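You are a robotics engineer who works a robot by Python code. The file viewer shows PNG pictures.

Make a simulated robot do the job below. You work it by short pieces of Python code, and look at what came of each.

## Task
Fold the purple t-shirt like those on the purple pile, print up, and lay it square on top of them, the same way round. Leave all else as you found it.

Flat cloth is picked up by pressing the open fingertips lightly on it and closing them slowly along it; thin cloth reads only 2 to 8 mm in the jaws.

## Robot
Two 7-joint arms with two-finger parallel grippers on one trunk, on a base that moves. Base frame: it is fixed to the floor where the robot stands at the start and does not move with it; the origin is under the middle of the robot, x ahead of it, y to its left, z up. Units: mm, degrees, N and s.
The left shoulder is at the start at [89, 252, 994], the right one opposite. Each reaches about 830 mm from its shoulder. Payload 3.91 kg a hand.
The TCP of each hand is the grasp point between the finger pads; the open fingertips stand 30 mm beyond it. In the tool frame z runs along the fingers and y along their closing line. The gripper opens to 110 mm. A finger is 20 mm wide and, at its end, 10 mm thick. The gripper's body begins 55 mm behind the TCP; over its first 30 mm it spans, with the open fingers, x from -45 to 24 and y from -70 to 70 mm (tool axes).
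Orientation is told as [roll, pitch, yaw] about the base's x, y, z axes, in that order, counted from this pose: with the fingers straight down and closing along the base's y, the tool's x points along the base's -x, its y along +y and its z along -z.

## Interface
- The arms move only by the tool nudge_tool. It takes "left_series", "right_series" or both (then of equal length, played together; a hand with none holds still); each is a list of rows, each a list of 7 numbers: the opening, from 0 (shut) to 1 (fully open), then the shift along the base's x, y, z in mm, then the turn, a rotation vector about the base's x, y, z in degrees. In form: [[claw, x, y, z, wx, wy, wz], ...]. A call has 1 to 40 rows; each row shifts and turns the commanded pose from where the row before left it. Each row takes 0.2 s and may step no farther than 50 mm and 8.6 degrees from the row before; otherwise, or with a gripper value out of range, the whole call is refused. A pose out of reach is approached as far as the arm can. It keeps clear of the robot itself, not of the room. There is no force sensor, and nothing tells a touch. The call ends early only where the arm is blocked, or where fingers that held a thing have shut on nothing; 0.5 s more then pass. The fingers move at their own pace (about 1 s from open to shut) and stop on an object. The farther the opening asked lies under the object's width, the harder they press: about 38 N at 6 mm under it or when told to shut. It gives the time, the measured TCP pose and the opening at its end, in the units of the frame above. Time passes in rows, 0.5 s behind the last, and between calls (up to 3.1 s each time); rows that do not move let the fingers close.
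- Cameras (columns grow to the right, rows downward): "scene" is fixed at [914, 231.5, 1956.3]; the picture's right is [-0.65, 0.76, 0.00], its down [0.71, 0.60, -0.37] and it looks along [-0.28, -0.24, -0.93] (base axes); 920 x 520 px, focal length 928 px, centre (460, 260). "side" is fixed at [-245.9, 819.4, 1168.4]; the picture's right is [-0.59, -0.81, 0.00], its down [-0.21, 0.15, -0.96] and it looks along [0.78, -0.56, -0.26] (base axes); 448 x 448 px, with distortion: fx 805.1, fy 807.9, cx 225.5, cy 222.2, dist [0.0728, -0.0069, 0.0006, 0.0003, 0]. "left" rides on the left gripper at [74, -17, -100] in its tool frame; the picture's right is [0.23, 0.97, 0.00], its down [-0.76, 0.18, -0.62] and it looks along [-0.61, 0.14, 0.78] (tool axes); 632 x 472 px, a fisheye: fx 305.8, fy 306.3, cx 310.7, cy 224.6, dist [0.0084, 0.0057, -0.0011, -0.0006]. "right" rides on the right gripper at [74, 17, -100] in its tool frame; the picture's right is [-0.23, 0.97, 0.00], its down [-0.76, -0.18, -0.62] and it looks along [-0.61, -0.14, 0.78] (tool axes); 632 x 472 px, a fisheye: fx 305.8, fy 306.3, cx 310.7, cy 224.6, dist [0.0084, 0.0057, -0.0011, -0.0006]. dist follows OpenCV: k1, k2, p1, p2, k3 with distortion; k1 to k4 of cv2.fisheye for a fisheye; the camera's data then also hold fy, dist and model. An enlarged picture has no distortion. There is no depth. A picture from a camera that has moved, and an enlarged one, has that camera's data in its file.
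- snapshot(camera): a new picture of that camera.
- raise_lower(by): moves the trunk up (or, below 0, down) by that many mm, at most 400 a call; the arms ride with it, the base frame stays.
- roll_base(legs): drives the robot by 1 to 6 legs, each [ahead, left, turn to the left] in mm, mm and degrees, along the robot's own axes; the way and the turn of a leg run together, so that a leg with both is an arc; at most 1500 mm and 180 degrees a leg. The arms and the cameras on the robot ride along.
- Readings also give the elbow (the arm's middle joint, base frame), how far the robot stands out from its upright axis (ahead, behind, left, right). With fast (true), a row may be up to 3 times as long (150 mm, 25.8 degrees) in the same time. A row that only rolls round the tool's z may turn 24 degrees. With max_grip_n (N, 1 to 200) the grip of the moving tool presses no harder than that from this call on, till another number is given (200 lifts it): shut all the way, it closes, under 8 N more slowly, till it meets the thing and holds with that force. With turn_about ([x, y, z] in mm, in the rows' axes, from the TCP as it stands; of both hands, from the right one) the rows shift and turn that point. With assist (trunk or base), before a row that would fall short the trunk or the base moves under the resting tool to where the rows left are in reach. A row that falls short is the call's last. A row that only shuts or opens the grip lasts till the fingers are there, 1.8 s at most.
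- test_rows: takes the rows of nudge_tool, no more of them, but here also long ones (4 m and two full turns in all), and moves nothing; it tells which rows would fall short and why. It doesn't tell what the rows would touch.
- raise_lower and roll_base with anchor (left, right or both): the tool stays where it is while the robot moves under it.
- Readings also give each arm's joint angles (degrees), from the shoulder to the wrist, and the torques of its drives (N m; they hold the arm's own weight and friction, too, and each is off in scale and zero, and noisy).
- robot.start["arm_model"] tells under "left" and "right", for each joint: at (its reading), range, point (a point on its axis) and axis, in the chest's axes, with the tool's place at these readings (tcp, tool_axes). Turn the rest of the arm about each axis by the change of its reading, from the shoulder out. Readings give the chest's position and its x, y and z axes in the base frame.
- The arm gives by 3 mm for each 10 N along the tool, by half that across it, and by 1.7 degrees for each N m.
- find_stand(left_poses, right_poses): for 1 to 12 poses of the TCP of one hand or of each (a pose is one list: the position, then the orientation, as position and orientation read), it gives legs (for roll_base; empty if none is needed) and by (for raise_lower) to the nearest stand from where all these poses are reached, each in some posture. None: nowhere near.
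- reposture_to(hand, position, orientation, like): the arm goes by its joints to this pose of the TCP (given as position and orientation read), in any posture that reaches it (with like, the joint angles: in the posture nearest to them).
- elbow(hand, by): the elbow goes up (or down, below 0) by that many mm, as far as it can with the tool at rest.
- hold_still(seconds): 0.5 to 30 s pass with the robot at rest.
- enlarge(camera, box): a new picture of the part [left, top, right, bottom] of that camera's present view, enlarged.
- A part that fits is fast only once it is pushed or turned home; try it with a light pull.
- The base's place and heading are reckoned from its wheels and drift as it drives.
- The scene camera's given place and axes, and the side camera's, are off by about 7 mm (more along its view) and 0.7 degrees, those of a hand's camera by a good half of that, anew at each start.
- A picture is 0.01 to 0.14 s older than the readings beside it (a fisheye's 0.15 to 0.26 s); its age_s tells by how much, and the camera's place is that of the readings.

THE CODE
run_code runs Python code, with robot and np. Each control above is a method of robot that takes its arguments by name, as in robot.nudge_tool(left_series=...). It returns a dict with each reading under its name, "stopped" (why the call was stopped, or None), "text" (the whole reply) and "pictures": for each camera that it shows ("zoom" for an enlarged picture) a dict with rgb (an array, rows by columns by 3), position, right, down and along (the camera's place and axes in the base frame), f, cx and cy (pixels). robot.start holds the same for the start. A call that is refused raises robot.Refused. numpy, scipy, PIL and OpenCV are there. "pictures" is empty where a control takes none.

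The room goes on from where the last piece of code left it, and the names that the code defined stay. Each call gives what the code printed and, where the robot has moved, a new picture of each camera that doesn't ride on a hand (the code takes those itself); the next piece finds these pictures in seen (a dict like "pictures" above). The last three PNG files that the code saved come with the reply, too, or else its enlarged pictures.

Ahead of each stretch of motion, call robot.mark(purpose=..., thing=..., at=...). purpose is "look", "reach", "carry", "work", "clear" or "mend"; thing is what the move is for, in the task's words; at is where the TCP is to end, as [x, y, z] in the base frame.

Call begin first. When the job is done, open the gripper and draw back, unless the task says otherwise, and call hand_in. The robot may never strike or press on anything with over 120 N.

Request:
begin()

```text
The code runs in /workdir/runs/start0.
time: 0.0
left_position: [506.3, 231.5, 1024.4]
left_orientation: [0.1, 0.3, -0.2]
left_finger_gap: 110.2
left_joint angles: [157.6, 43.0, -95.2, 96.0, -65.0, 104.0, -125.3]
left_joint torques: [10.35, -1.7, 6.36, -2.51, -0.02, 0.06, 0.23]
left_elbow: [315.0, 457.1, 1129.1]
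right_position: [345.1, -117.2, 1002.7]
right_orientation: [0.0, 0.4, 0.1]
right_finger_gap: 110.2
right_joint angles: [153.2, 35.1, -78.6, 124.4, -55.7, 98.4, -85.9]
right_joint torques: [12.59, -0.64, 5.79, -4.71, 0.1, -0.12, -0.08]
right_elbow: [344.0, -419.9, 1130.9]
trunk travel left (down, up): [-253.0, 261.0]
robot x, y, heading: [1.0, 1.0, 0.0]
stands out: [560.0, 320.0, 530.0, 490.0]
chest position: [72.7, -0.2, 1005.8]
chest axes: [[0.8084, 0.0, -0.5886], [0.0, 1.0, 0.0], [0.5886, 0.0, 0.8084]]
at 0 s; pictures: scene, side
```

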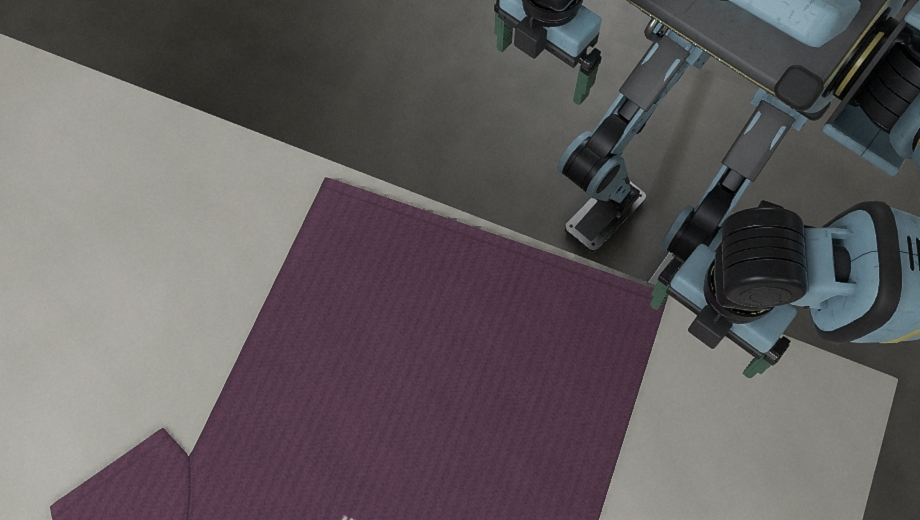

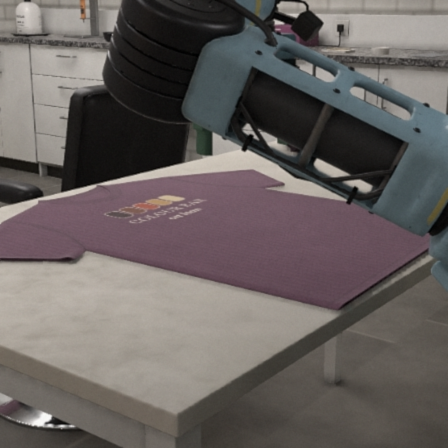

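```python
from PIL import Image
import cv2, os
print(robot.start.keys())
for k,v in robot.start.items():
    if k not in('pictures','text'): print(k,v)
P={}
for c in ['left','right']:
    r=robot.snapshot(camera=c)
    p=r['pictures'][c]; P[c]=p
    print({k:v for k,v in p.items() if k!='rgb'})
    Image.fromarray(p['rgb']).resize((1264,944),Image.LANCZOS).save(f'{c}0.png')
for c in ['scene','side']:
    p=robot.start['pictures'][c];P[c]=p
    print({k:v for k,v in p.items() if k!='rgb'})
Image.fromarray(P['side']['rgb']).resize((1344,1344),Image.LANCZOS).save('side0.png')
```

```text
dict_keys(['stopped', 'text', 'time', 'left_position', 'left_orientation', 'left_finger_gap', 'left_joint angles', 'left_joint torques', 'left_elbow', 'right_position', 'right_orientation', 'right_finger_gap', 'right_joint angles', 'right_joint torques', 'right_elbow', 'trunk travel left (down, up)', 'robot x, y, heading', 'stands out', 'chest position', 'chest axes', 'pictures', 'arm_model'])
stopped None
time 0.0
left_position [506.3, 231.5, 1024.4]
left_orientation [0.1, 0.3, -0.2]
left_finger_gap 110.2
left_joint angles [157.6, 43.0, -95.2, 96.0, -65.0, 104.0, -125.3]
left_joint torques [10.35, -1.7, 6.36, -2.51, -0.02, 0.06, 0.23]
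left_elbow [315.0, 457.1, 1129.1]
right_position [345.1, -117.2, 1002.7]
right_orientation [0.0, 0.4, 0.1]
right_finger_gap 110.2
right_joint angles [153.2, 35.1, -78.6, 124.4, -55.7, 98.4, -85.9]
right_joint torques [12.59, -0.64, 5.79, -4.71, 0.1, -0.12, -0.08]
right_elbow [344.0, -419.9, 1130.9]
trunk travel left (down, up) [-253.0, 261.0]
robot x, y, heading [1.0, 1.0, 0.0]
stands out [560.0, 320.0, 530.0, 490.0]
chest position [72.7, -0.2, 1005.8]
chest axes [[0.8084, 0.0, -0.5886], [0.0, 1.0, 0.0], [0.5886, 0.0, 0.8084]]
arm_model {'left': {'at': [157.55, 43.04, -95.19, 95.98, -64.98, 103.95, -125.27], 'range': [[-66.0, 170.0], [-23.0, 147.0], [-147.0, 147.0], [2.0, 144.0], [-164.0, 164.0], [-115.0, 115.0], [-172.0, 172.0]], 'point': [[20.0, 182.0, 0.0], [20.0, 252.0, 0.0], [47.9, 320.1, 67.4], [123.2, 457.3, 242.6], [163.3, 397.2, 315.8], [228.5, 231.1, 424.4], [260.6, 231.2, 379.8]], 'axis': [[0.0, -1.0, 0.0], [-0.9242, 0.0, 0.3819], [-0.2791, -0.6825, -0.6755], [0.8969, 0.0661, -0.4373], [-0.3121, 0.7951, -0.52], [0.6633, 0.5742, 0.4799], [-0.5849, -0.0023, 0.8111]], 'slides': [False, False, False, False, False, False, False], 'tcp': [339.6, 231.5, 270.3], 'tool_axes': [[-0.8111, 0.004, -0.5849], [0.0019, 1.0, 0.0042], [0.5849, 0.0023, -0.8111]]}, 'right': {'at': [153.19, 35.15, -78.61, 124.43, -55.65, 98.41, -85.88], 'range': [[-66.0, 170.0], [-23.0, 147.0], [-147.0, 147.0], [2.0, 144.0], [-164.0, 164.0], [-115.0, 115.0], [-172.0, 172.0]], 'point': [[20.0, -182.0, 0.0], [20.0, -252.0, 0.0], [56.8, -309.5, 72.9], [145.1, -419.5, 260.7], [141.4, -323.2, 296.3], [111.3, -117.1, 312.2], [143.4, -117.1, 267.5]], 'axis': [[0.0, -1.0, 0.0], [0.8925, 0.0, -0.451], [0.3687, -0.5757, 0.7298], [-0.9262, -0.1614, 0.3407], [-0.1439, 0.9866, 0.0762], [-0.8103, -0.0733, -0.5815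], [0.5831, -0.0003, -0.8124]], 'slides': [False, False, False, False, False, False, False], 'tcp': [222.1, -117.2, 157.8], 'tool_axes': [[-0.8124, -0.0015, -0.5831], [-0.001, 1.0, -0.0011], [0.5831, -0.0003, -0.8124]]}}
{'position': array([ 433.4,  215.2, 1124.9]), 'right': array([-0.2243,  0.9745, -0.    ]), 'down': array([0.7646, 0.176 , 0.6201]), 'along': array([ 0.6042,  0.1391, -0.7845]), 'f': 305.8, 'cx': 310.7, 'cy': 224.6, 'fy': 306.3, 'dist': array([ 0.0084,  0.0057, -0.0011, -0.0006]), 'model': 'fisheye', 'age_s': 0.194}
{'position': array([ 272.5,  -99.5, 1103.9]), 'right': array([ 0.2248,  0.9744, -0.0048]), 'down': array([ 0.766 , -0.1736,  0.6189]), 'along': array([ 0.6023, -0.1427, -0.7855]), 'f': 305.8, 'cx': 310.7, 'cy': 224.6, 'fy': 306.3, 'dist': array([ 0.0084,  0.0057, -0.0011, -0.0006]), 'model': 'fisheye', 'age_s': 0.202}
{'position': array([ 914. ,  231.5, 1956.3]), 'right': array([-0.6483,  0.7614,  0.    ]), 'down': array([ 0.7063,  0.6015, -0.3733]), 'along': array([-0.2842, -0.242 , -0.9277]), 'f': 927.6, 'cx': 460.0, 'cy': 260.0, 'age_s': 0.094}
{'position': array([-245.9,  819.4, 1168.4]), 'right': array([-0.5857, -0.8105,  0.    ]), 'down': array([-0.2141,  0.1547, -0.9645]), 'along': array([ 0.7817, -0.5649, -0.2641]), 'f': 805.1, 'cx': 225.5, 'cy': 222.2, 'fy': 807.9, 'dist': array([ 0.0728, -0.0069,  0.0006,  0.0003,  0.    ]), 'model': 'radial', 'age_s': 0.109}
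at 0 s; pictures: left0.png, right0.png, side0.png
```

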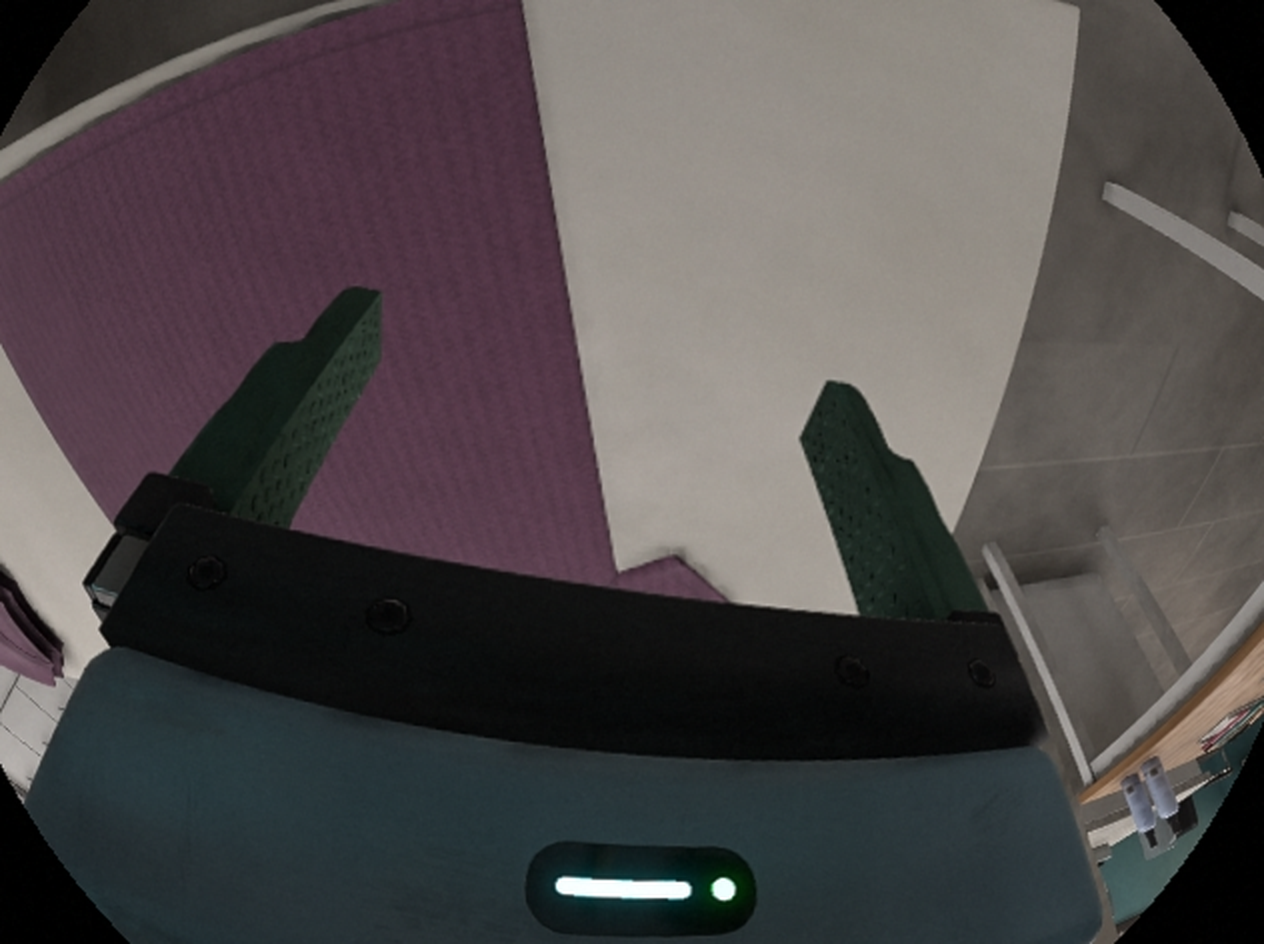

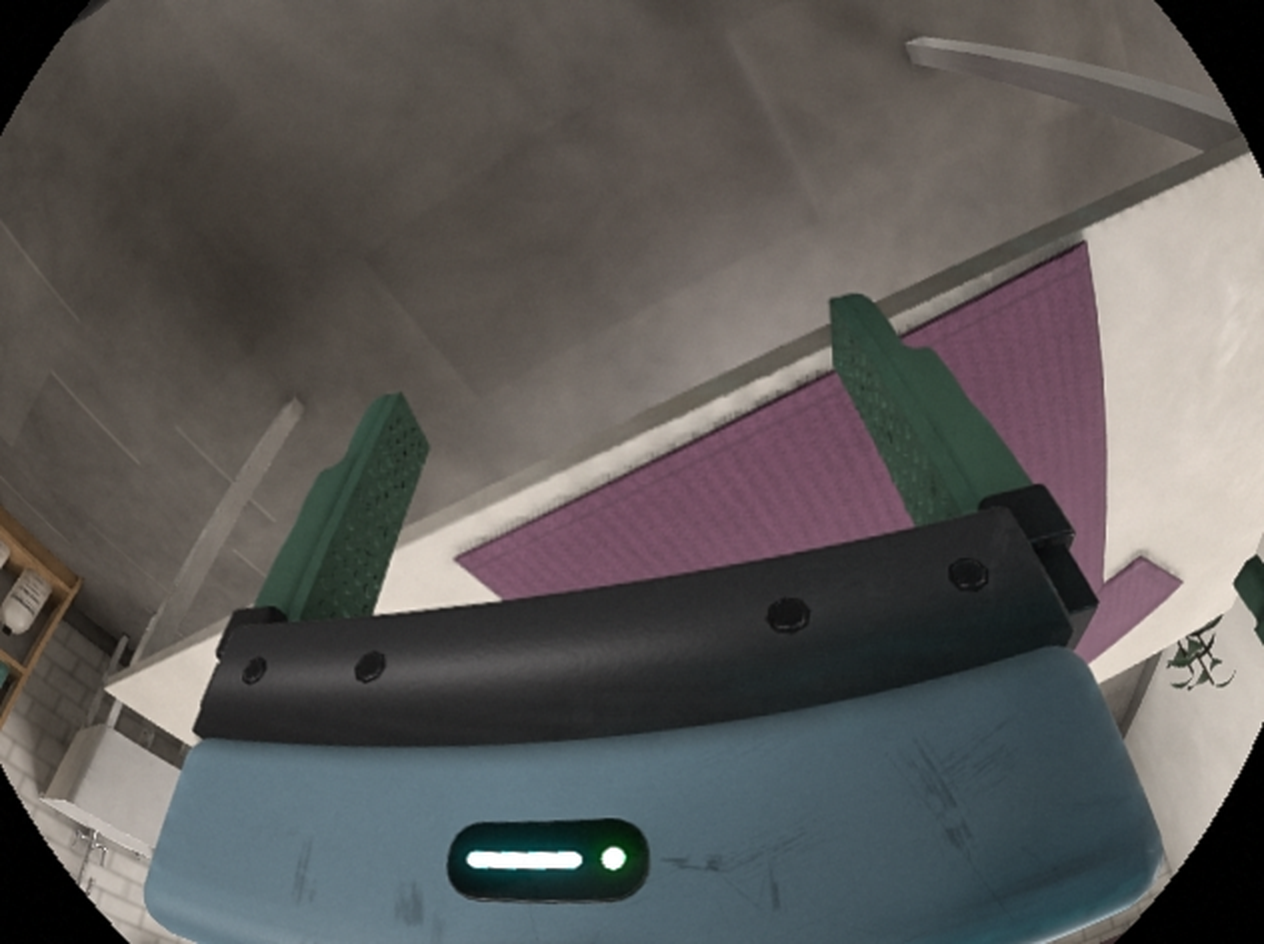

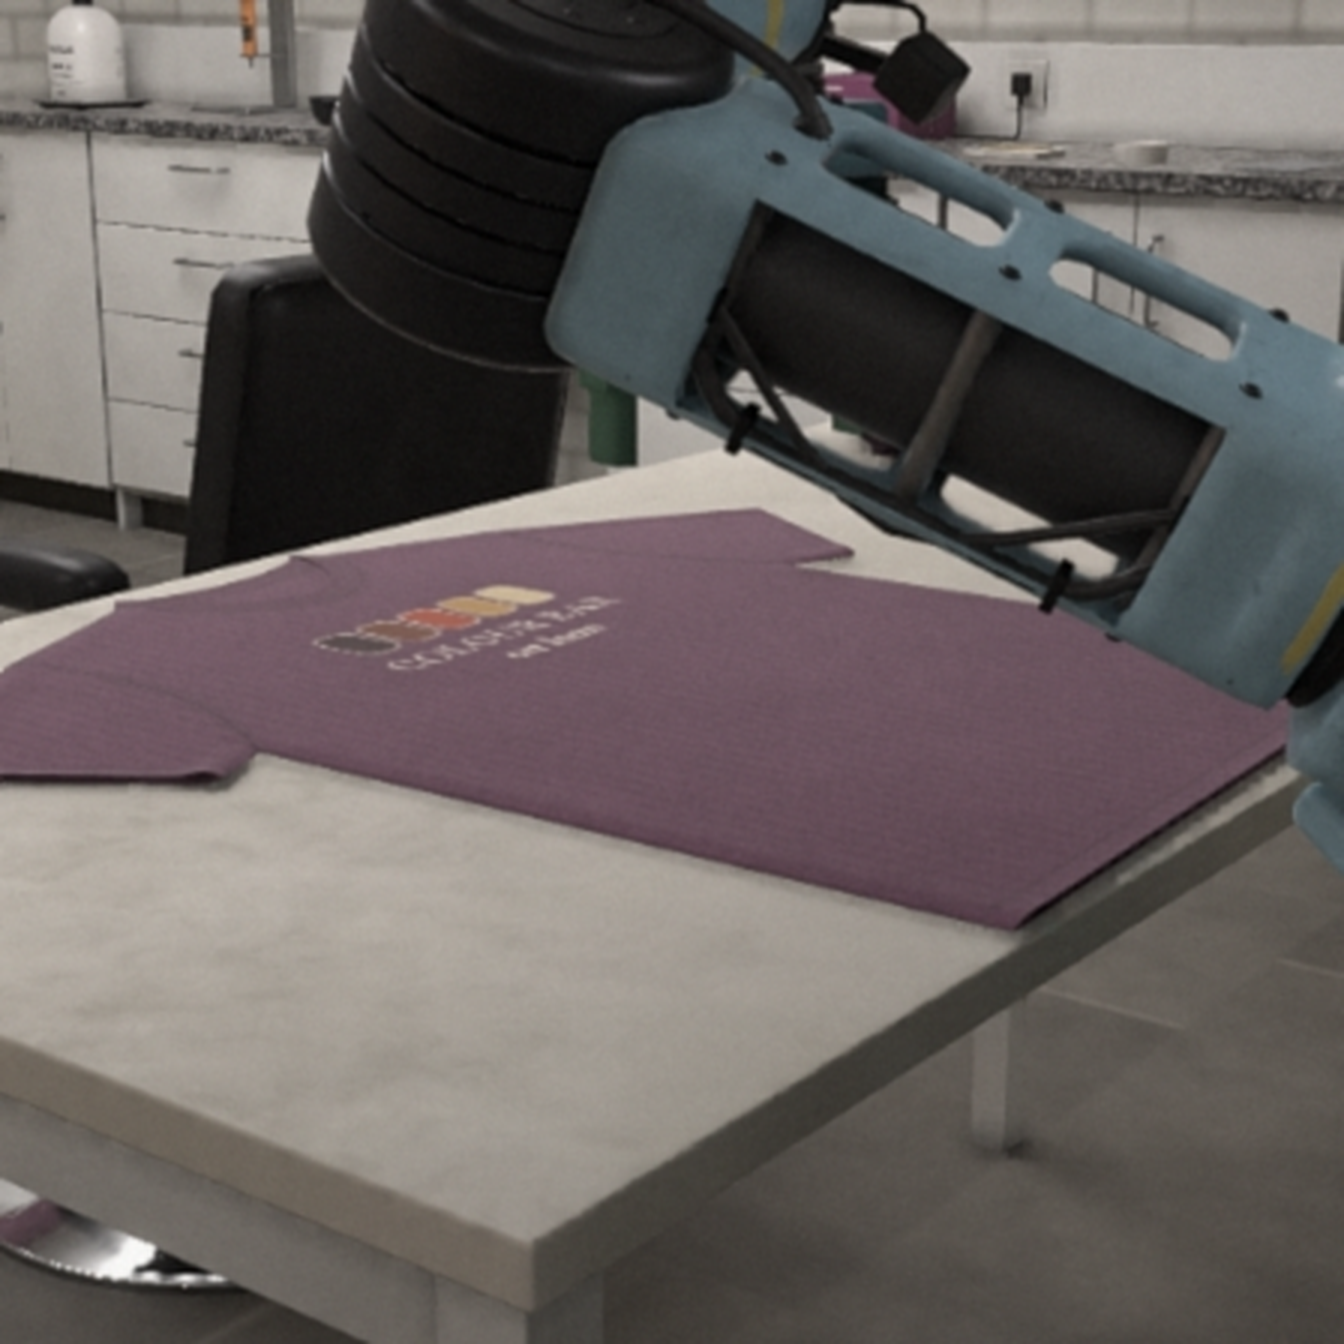

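```python
def ray(p,u,v):
    f=p['f'];fy=p.get('fy',f)
    m=p.get('model')
    K=np.array([[f,0,p['cx']],[0,fy,p['cy']],[0,0,1.]])
    if m=='fisheye':
        x=(u-p['cx'])/f;y=(v-p['cy'])/fy
        td=np.hypot(x,y);k=p['dist'];t=td
        for _ in range(20):
            t=td/(1+k[0]*t**2+k[1]*t**4+k[2]*t**6+k[3]*t**8)
        d=np.array([x/max(td,1e-9)*np.sin(t),y/max(td,1e-9)*np.sin(t),np.cos(t)])
    elif m=='radial':
        q=cv2.undistortPoints(np.array([[[u,v]]],float),K,np.array(p['dist']))[0,0]
        d=np.array([q[0],q[1],1])
    else:
        d=np.array([(u-p['cx'])/f,(v-p['cy'])/fy,1])
    w=d[0]*np.array(p['right'])+d[1]*np.array(p['down'])+d[2]*np.array(p['along'])
    return np.array(p['position'],float),w/np.linalg.norm(w)
def hit(p,u,v,z):
    o,d=ray(p,u,v);return o+d*(z-o[2])/d[2]
def proj(p,X):
    X=np.asarray(X,float);sh=X.shape[:-1];X=X.reshape(-1,3)-p['position']
    c=np.stack([X@p['right'],X@p['down'],X@p['along']],1)
    f=p['f'];fy=p.get('fy',f);m=p.get('model')
    if m=='fisheye':
        r=np.hypot(c[:,0],c[:,1]);t=np.arctan2(r,c[:,2]);k=p['dist']
        td=t*(1+k[0]*t**2+k[1]*t**4+k[2]*t**6+k[3]*t**8)
        x=c[:,0]/np.maximum(r,1e-9)*td;y=c[:,1]/np.maximum(r,1e-9)*td
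        x[t>1.5]=-99
    else:
        x=c[:,0]/c[:,2];y=c[:,1]/c[:,2]
        if m=='radial':
            k=p['dist'];r2=x*x+y*y;g=1+k[0]*r2+k[1]*r2**2
            x,y=x*g+2*k[2]*x*y+k[3]*(r2+2*x*x),y*g+k[2]*(r2+2*y*y)+2*k[3]*x*y
            x[r2>1]=-99
        x[c[:,2]<0]=-99
    return np.stack([x*f+p['cx'],y*fy+p['cy']],1).reshape(sh+(2,))
def tri(obs):
    A=np.zeros((3,3));b=np.zeros(3);R=[]
    for p,u,v in obs:
        o,d=ray(p,u,v);M=np.eye(3)-np.outer(d,d);A+=M;b+=M@o;R.append((o,M))
    X=np.linalg.solve(A,b)
    return X.round(1),[round(np.linalg.norm(M@(X-o)),1) for o,M in R]
def ortho(p,z,xr,yr,s=1.0,grid=100):
    # picture: up=+x, left=+y
    xs=np.arange(xr[1],xr[0],-1/s);ys=np.arange(yr[1],yr[0],-1/s)
    Y,X=np.meshgrid(ys,xs)
    uv=proj(p,np.stack([X,Y,np.full_like(X,z)],-1)).astype(np.float32)
    im=cv2.remap(np.ascontiguousarray(p['rgb']),uv[...,0],uv[...,1],cv2.INTER_CUBIC)
    if grid:
        ov=im.copy()
        for x in np.arange(np.ceil(xr[0]/grid)*grid,xr[1],grid):
            r=int(round((xr[1]-x)*s));cv2.line(ov,(0,r),(im.shape[1],r),(0,255,255),1)
        for y in np.arange(np.ceil(yr[0]/grid)*grid,yr[1],grid):
            c=int(round((yr[1]-y)*s));cv2.line(ov,(c,0),(c,im.shape[0]),(0,255,255),1)
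        im=cv2.addWeighted(im,.75,ov,.25,0)
        for x in np.arange(np.ceil(xr[0]/grid)*grid,xr[1],grid):
            cv2.putText(im,str(int(x)),(2,int((xr[1]-x)*s)-2),0,.4,(255,255,0),1)
        for y in np.arange(np.ceil(yr[0]/grid)*grid,yr[1],grid):
            cv2.putText(im,str(int(y)),(int((yr[1]-y)*s)+2,12),0,.4,(255,255,0),1)
    return im
S,D,L,R_=P['scene'],P['side'],P['left'],P['right']
print('hem right',tri([(S,325,178),(R_,456/2,558/2)]))
print('hem left',tri([(D,1018/3,927/3),(R_,1087/2,241/2)]))
print('armpit L',tri([(D,255/3,752/3),(L,617/2,573/2),(R_,1103/2,584/2)]))
print('armpit R',tri([(S,189,456),(D,800/3,567/3)]))
print('sleeve R in',tri([(S,163,428),(D,853/3,551/3)]))
print('sleeve R out',tri([(S,50,506),(D,760/3,509/3)]))
print('table corner',tri([(S,898,378),(D,535/3,1243/3),(L,1079/2,8/2)]))
for z in (720,740,760):
  print(z,hit(S,325,178,z),hit(S,898,378,z),hit(S,0,34,z),hit(L,60/2,670/2,z),hit(R_,106/2,686/2,z))
```

```text
hem right (array([ 585.1, -300.7,  794.4]), [np.float64(4.6), np.float64(4.6)])
hem left (array([417.1, 162.7, 801.4]), [np.float64(6.7), np.float64(6.7)])
armpit L (array([813.9, 305.9, 797.4]), [np.float64(11.4), np.float64(6.9), np.float64(9.9)])
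armpit R (array([ 973.6, -157.3,  808.2]), [np.float64(4.6), np.float64(4.6)])
sleeve R in (array([ 971.4, -203.4,  813.7]), [np.float64(2.6), np.float64(2.6)])
sleeve R out (array([1122.9, -239.4,  812.5]), [np.float64(4.6), np.float64(4.6)])
table corner (array([320. , 459.4, 800.3]), [np.float64(2.3), np.float64(4.4), np.float64(6.3)])
720 [ 565.39099651 -329.49082017  720.        ] [279.52612178 477.49472573 720.        ] [ 714.84968789 -900.45965674  720.        ] [1623.62075929 -776.6222006   720.        ] [  925.56843273 -1310.00797148   720.        ]
740 [ 571.03055007 -320.41550156  740.        ] [289.79019811 473.51519446 740.        ] [ 718.07140288 -882.14760211  740.        ] [1564.82990924 -727.63122996  740.        ] [  891.54559174 -1246.94425846   740.        ]
760 [ 576.67010363 -311.34018294  760.        ] [300.05427444 469.53566318 760.        ] [ 721.29311787 -863.83554748  760.        ] [1506.03905919 -678.64025932  760.        ] [  857.52275076 -1183.88054544   760.        ]
at 0 s; pictures: none, as the robot has not moved
```

```python
ims=[ortho(p,800,(200,1700),(-1200,700),0.45) for p in (S,D,L,R_)]
Image.fromarray(np.vstack([np.hstack(ims[:2]),np.hstack(ims[2:])])).save('o.png')
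r=robot.enlarge(camera='left',box=[0,260,90,370]); Image.fromarray(r['pictures']['zoom']['rgb']).save('z1.png')
r=robot.enlarge(camera='side',box=[230,110,350,200]); Image.fromarray(r['pictures']['zoom']['rgb']).save('z2.png')
```

```text
at 0 s; pictures: o.png, z1.png, z2.png
```

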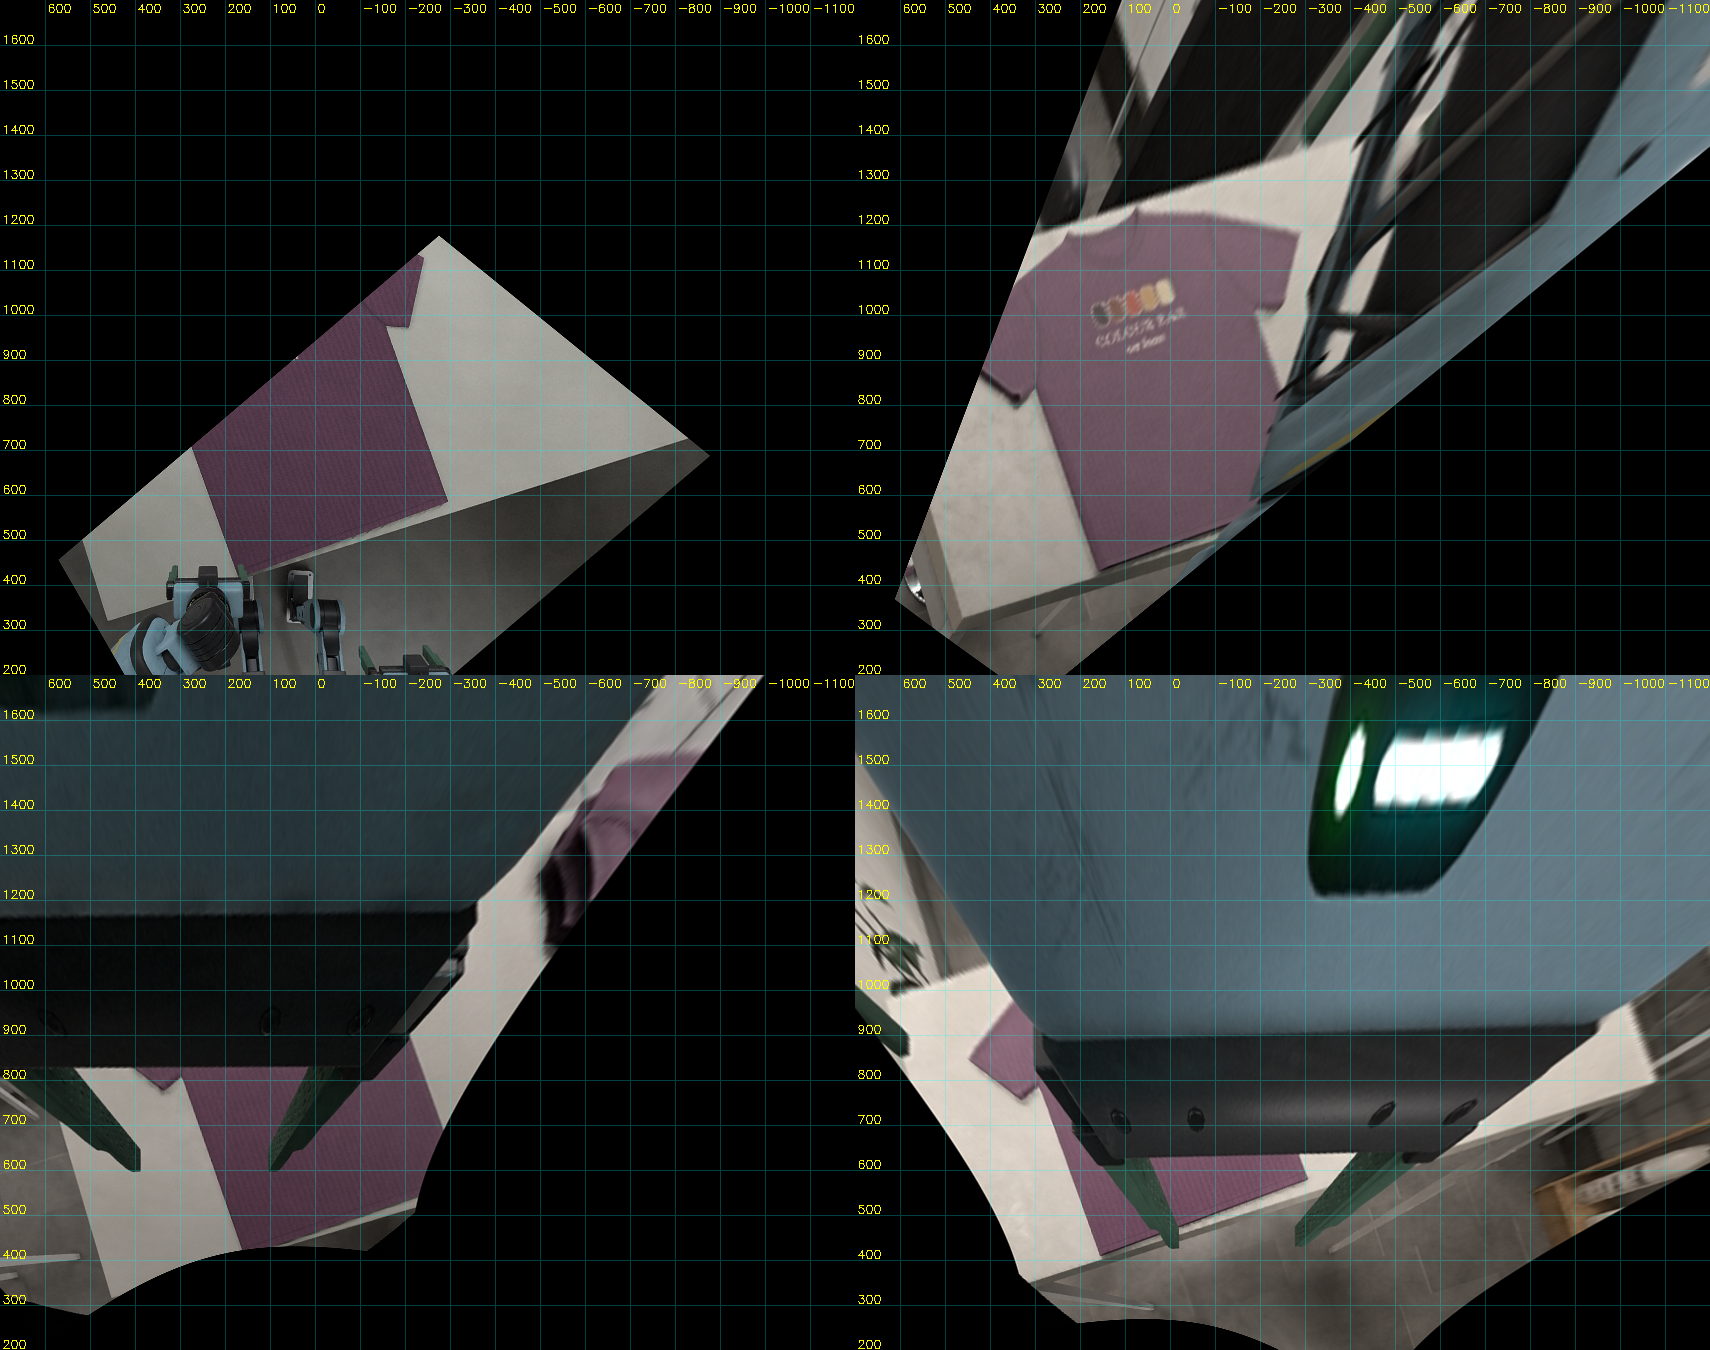

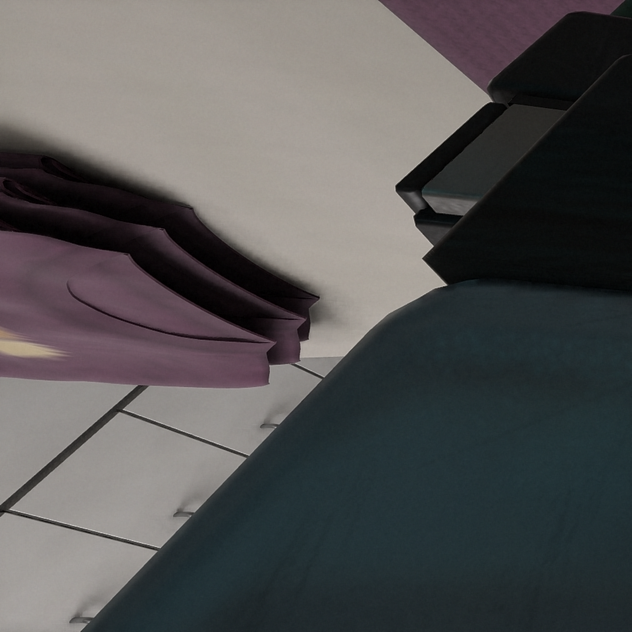

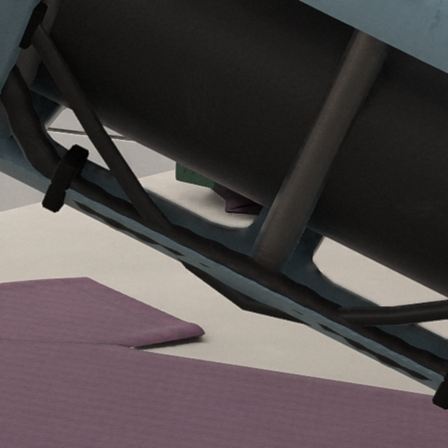

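```python
from scipy.spatial.transform import Rotation as Rot
R0=np.diag([-1.,1,-1])
def ori2R(o): return Rot.from_euler('xyz',o,degrees=True)
def rows_lin(p0,o0,p1,o1,g,n=None,step=45,astep=8):
    d=np.array(p1,float)-p0; rv=(ori2R(o1)*ori2R(o0).inv()).as_rotvec(degrees=True)
    if n is None: n=int(max(1,np.ceil(np.linalg.norm(d)/step),np.ceil(np.linalg.norm(rv)/astep)))
    return [[g,*(d/n),*(rv/n)] for _ in range(n)]
st=robot.start
rows=rows_lin(st['right_position'],st['right_orientation'],[640,-330,1230],[0,-25,0],1)
rows=[[float(x) for x in r] for r in rows]
print(robot.test_rows(right_series=rows)['text'])
```

```text
every row is in reach
at 0 s; pictures: scene, side
```

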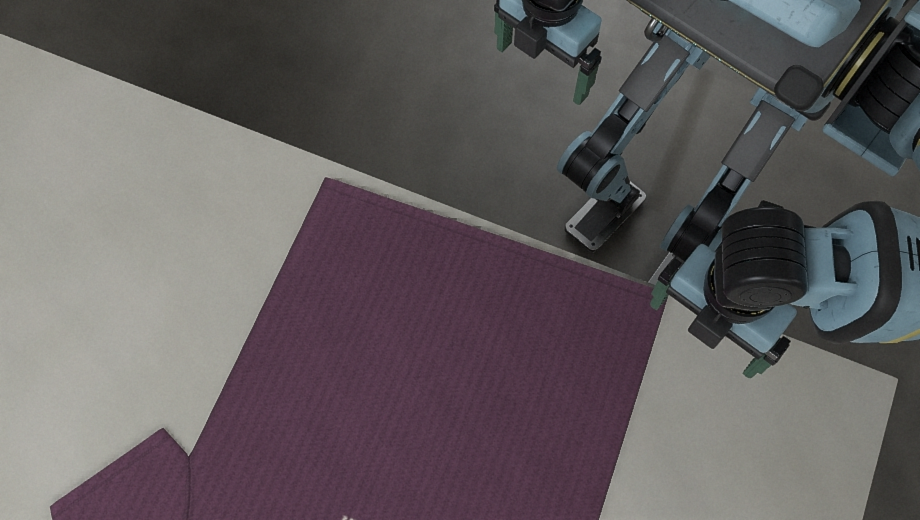

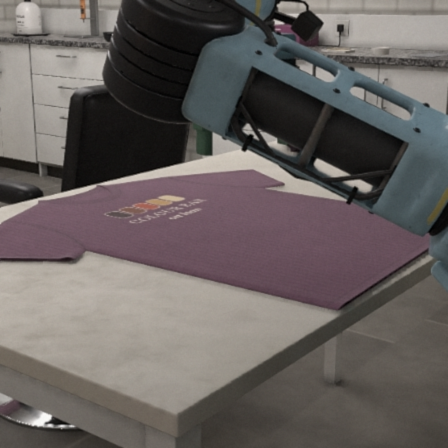

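```python
def camat(hand,pos,ori):
    Rt=ori2R(ori).as_matrix()@R0
    p0=P[hand];R00=ori2R(st[hand+'_orientation']).as_matrix()@R0
    T=Rt@R00.T
    q=dict(p0);q['position']=np.array(pos)+T@(p0['position']-st[hand+'_position'])
    for k in('right','down','along'):q[k]=T@p0[k]
    return q
pts=np.array([[1100,-500,850],[1300,-500,850],[1300,-850,850],[1100,-850,850],[1170,230,800],[1230,80,800],[850,450,800],[1130,-240,800],[585,-300,800],[417,163,800]])
for pos,o in [([640,-330,1230],[0,-25,0]),([700,-330,1230],[0,-30,0]),([700,-330,1250],[0,-32,-15]),([700,-330,1250],[0,-40,-20])]:
    print(pos,o,proj(camat('right',pos,o),pts).round().tolist())
    rows=[[float(x) for x in r] for r in rows_lin(st['right_position'],st['right_orientation'],pos,o,1)]
    print(robot.test_rows(right_series=rows)['text'])
```

```text
[640, -330, 1230] [0, -25, 0] [[267.0, 177.0], [289.0, 214.0], [187.0, 234.0], [151.0, 205.0], [525.0, 134.0], [477.0, 153.0], [622.0, 48.0], [370.0, 147.0], [294.0, -85.0], [577.0, -159.0]]
every row is in reach
[700, -330, 1230] [0, -30, 0] [[253.0, 141.0], [279.0, 183.0], [173.0, 207.0], [132.0, 177.0], [530.0, 100.0], [479.0, 118.0], [632.0, 14.0], [365.0, 109.0], [276.0, -146.0], [-29964.0, -201.0]]
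right hand would fall short: row 11 (row 11: joint 7 at its end (1 is at the shoulder); short by 28.0 mm and 2.0 degrees; the last pose is in reach with the trunk moved by 50.0 mm; with assist the robot looks for a place from which the rows are in reach)
[700, -330, 1250] [0, -32, -15] [[301.0, 123.0], [334.0, 161.0], [235.0, 197.0], [191.0, 173.0], [575.0, 45.0], [526.0, 71.0], [660.0, -63.0], [406.0, 76.0], [248.0, -152.0], [-29964.0, -274.0]]
right hand would fall short: row 11 (row 11: the arm is stretched; short by 30.0 mm and 2.0 degrees; the last pose is in reach with the trunk moved by 50.0 mm; with assist the robot looks for a place from which the rows are in reach)
[700, -330, 1250] [0, -40, -20] [[309.0, 85.0], [346.0, 120.0], [248.0, 161.0], [202.0, 142.0], [593.0, 1.0], [541.0, 26.0], [-29964.0, -103.0], [416.0, 33.0], [224.0, -188.0], [-29964.0, -295.0]]
every row is in reach
at 0 s; pictures: scene, side
```

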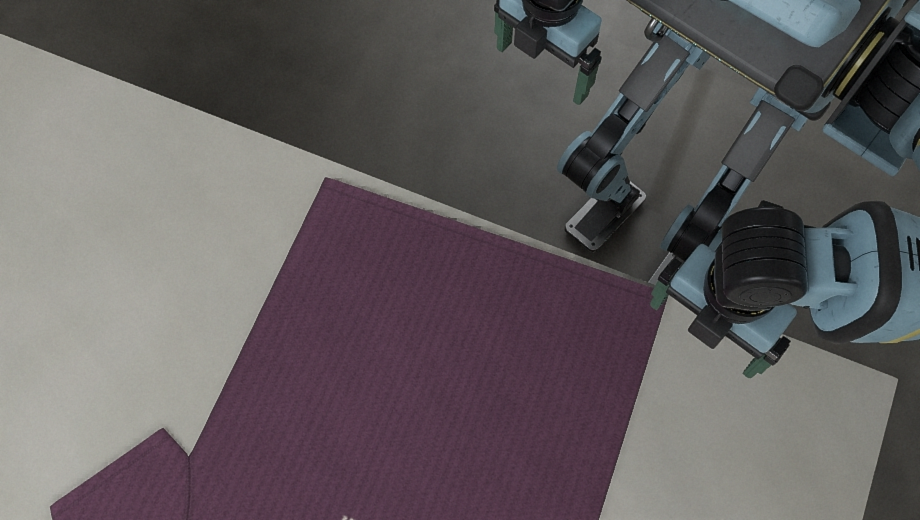

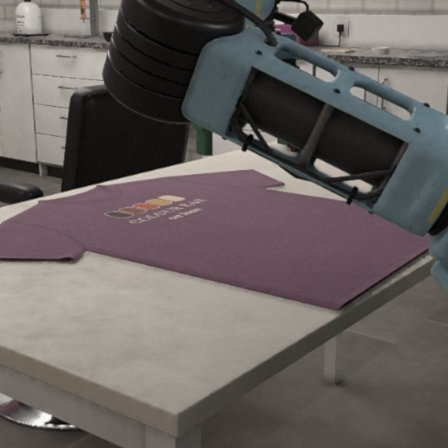

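```python
def fl(rows): return [[float(x) for x in r] for r in rows]
pos,o=[660,-400,1220],[0,-27,-8]
rows=fl(rows_lin(st['right_position'],st['right_orientation'],pos,o,1))
t=robot.test_rows(right_series=rows)['text'];print(t)
if t.startswith('every'):
    robot.mark(purpose='look',thing='purple pile',at=pos)
    last=robot.nudge_tool(right_series=rows);print(last['text'])
    R1=robot.snapshot(camera='right')['pictures']['right']
    Image.fromarray(R1['rgb'][::-1,::-1]).resize((1264,944),Image.LANCZOS).save('r1.png')
```

```text
every row is in reach
time: 3.1
left_position: [506.4, 231.3, 1024.4]
left_orientation: [0.1, 0.3, -0.2]
left_finger_gap: 110.2
left_joint angles: [157.6, 43.0, -95.2, 96.0, -65.0, 104.0, -125.3]
left_joint torques: [10.5, -1.65, 6.4, -2.65, -0.06, 0.07, 0.23]
left_elbow: [315.0, 457.1, 1129.1]
right_position: [658.2, -399.0, 1218.4]
right_orientation: [0.3, -27.3, -8.3]
right_finger_gap: 110.2
right_joint angles: [166.1, 24.5, -94.0, 25.6, -89.8, 101.3, -172.3]
right_joint torques: [17.44, -5.56, 3.34, 0.67, -0.05, -0.9, 0.04]
right_elbow: [331.9, -363.1, 1194.9]
right joints allow a turn about the tool's z of: [350.0, 0.0]
trunk travel left (down, up): [-253.0, 261.0]
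robot x, y, heading: [0.9, 1.0, 0.0]
stands out: [690.0, 320.0, 530.0, 470.0]
chest position: [72.8, -0.3, 1005.7]
chest axes: [[0.8083, 0.0, -0.5888], [0.0, 1.0, 0.0001], [0.5888, -0.0001, 0.8083]]
at 3 s; pictures: scene, side, r1.png
```

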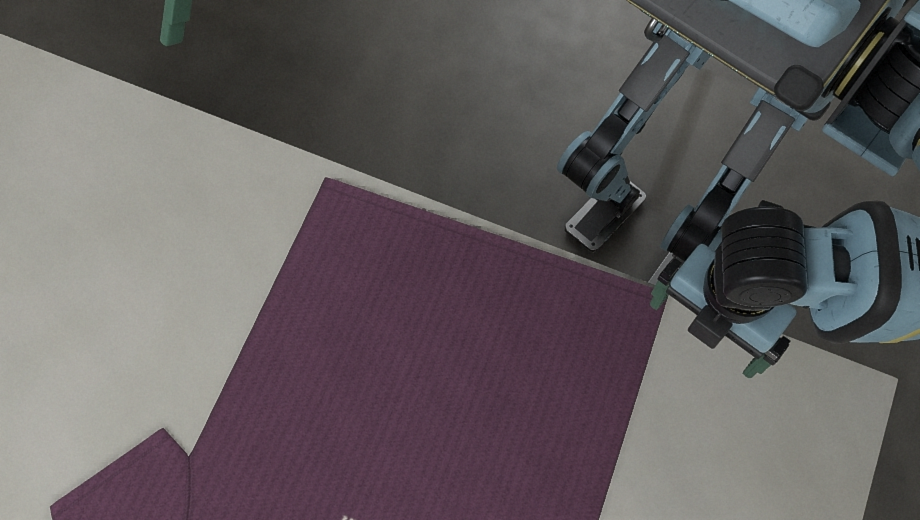

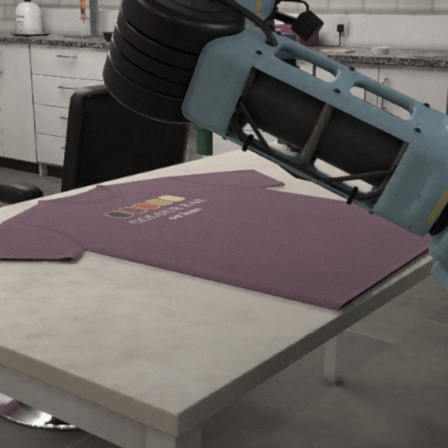

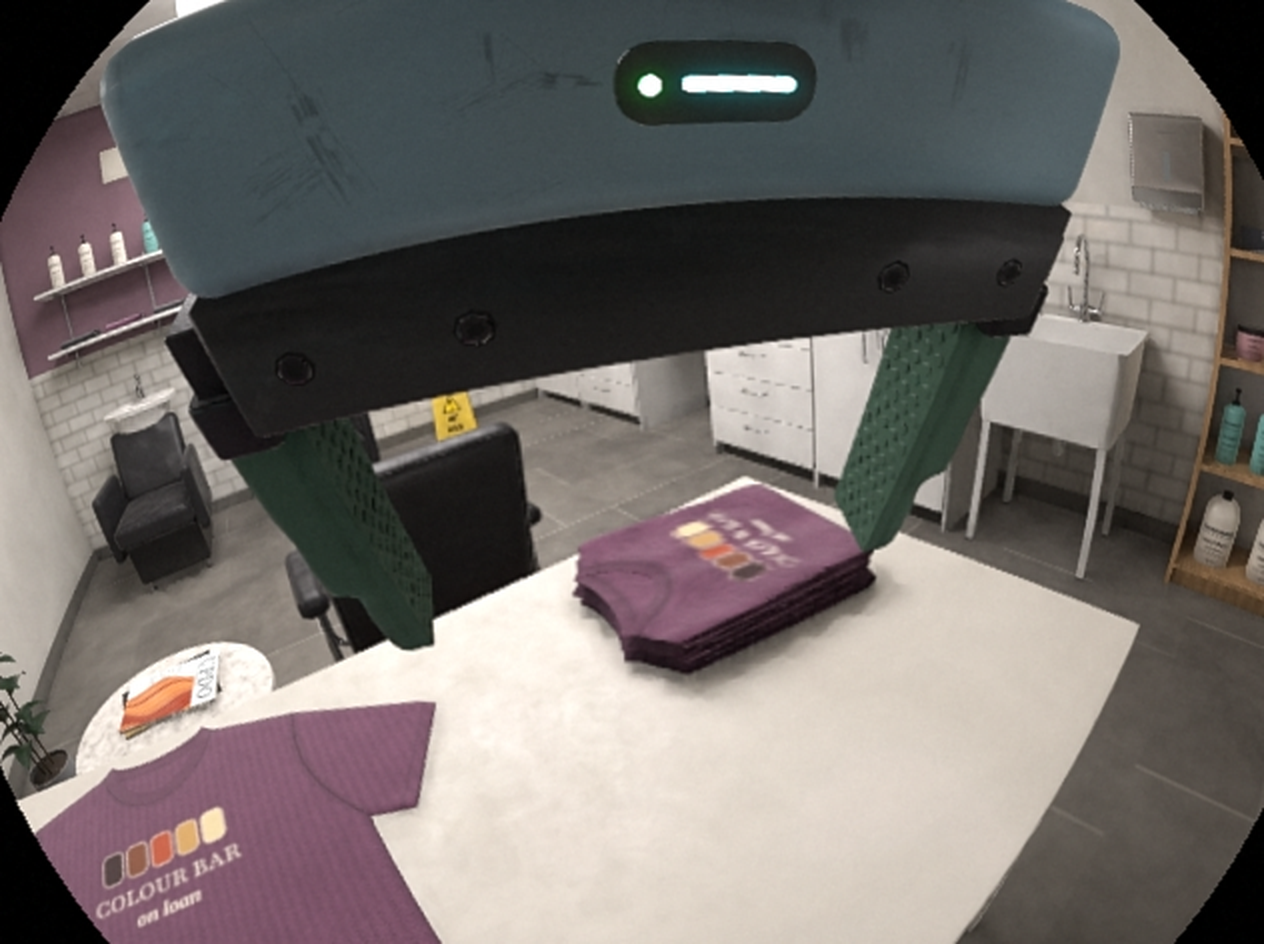

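```python
def zoom(cam,box): return robot.enlarge(camera=cam,box=[int(b) for b in box])['pictures']['zoom']
Z1=zoom('right',[185,105,355,255])
print({k:v for k,v in Z1.items() if k!='rgb'},Z1['rgb'].shape)
Image.fromarray(Z1['rgb'][::-1,::-1]).resize((Z1['rgb'].shape[1]*2,Z1['rgb'].shape[0]*2),Image.LANCZOS).save('z1.png')
Z2=zoom('right',[270,125,350,205]);Z3=zoom('right',[185,140,265,220])
a=np.hstack([Z2['rgb'][::-1,::-1],Z3['rgb'][::-1,::-1]])
a=(255*(a/255.)**0.55).astype(np.uint8)
Image.fromarray(a).resize((int(a.shape[1]*1.4),int(a.shape[0]*1.4)),Image.LANCZOS).save('z2.png')
Image.fromarray(ortho(R1,800,(500,1700),(-1200,500),0.8)).save('o.png')
```

```text
{'position': array([ 550.5, -366. , 1274.4]), 'right': array([0.3369, 0.9356, 0.1056]), 'down': array([ 0.3612, -0.232 ,  0.9031]), 'along': array([ 0.8695, -0.2662, -0.4161]), 'f': 1030.3, 'cx': 473.5, 'cy': 486.4, 'age_s': 0.224} (632, 632, 3)
at 3 s; pictures: z1.png, z2.png, o.png
```

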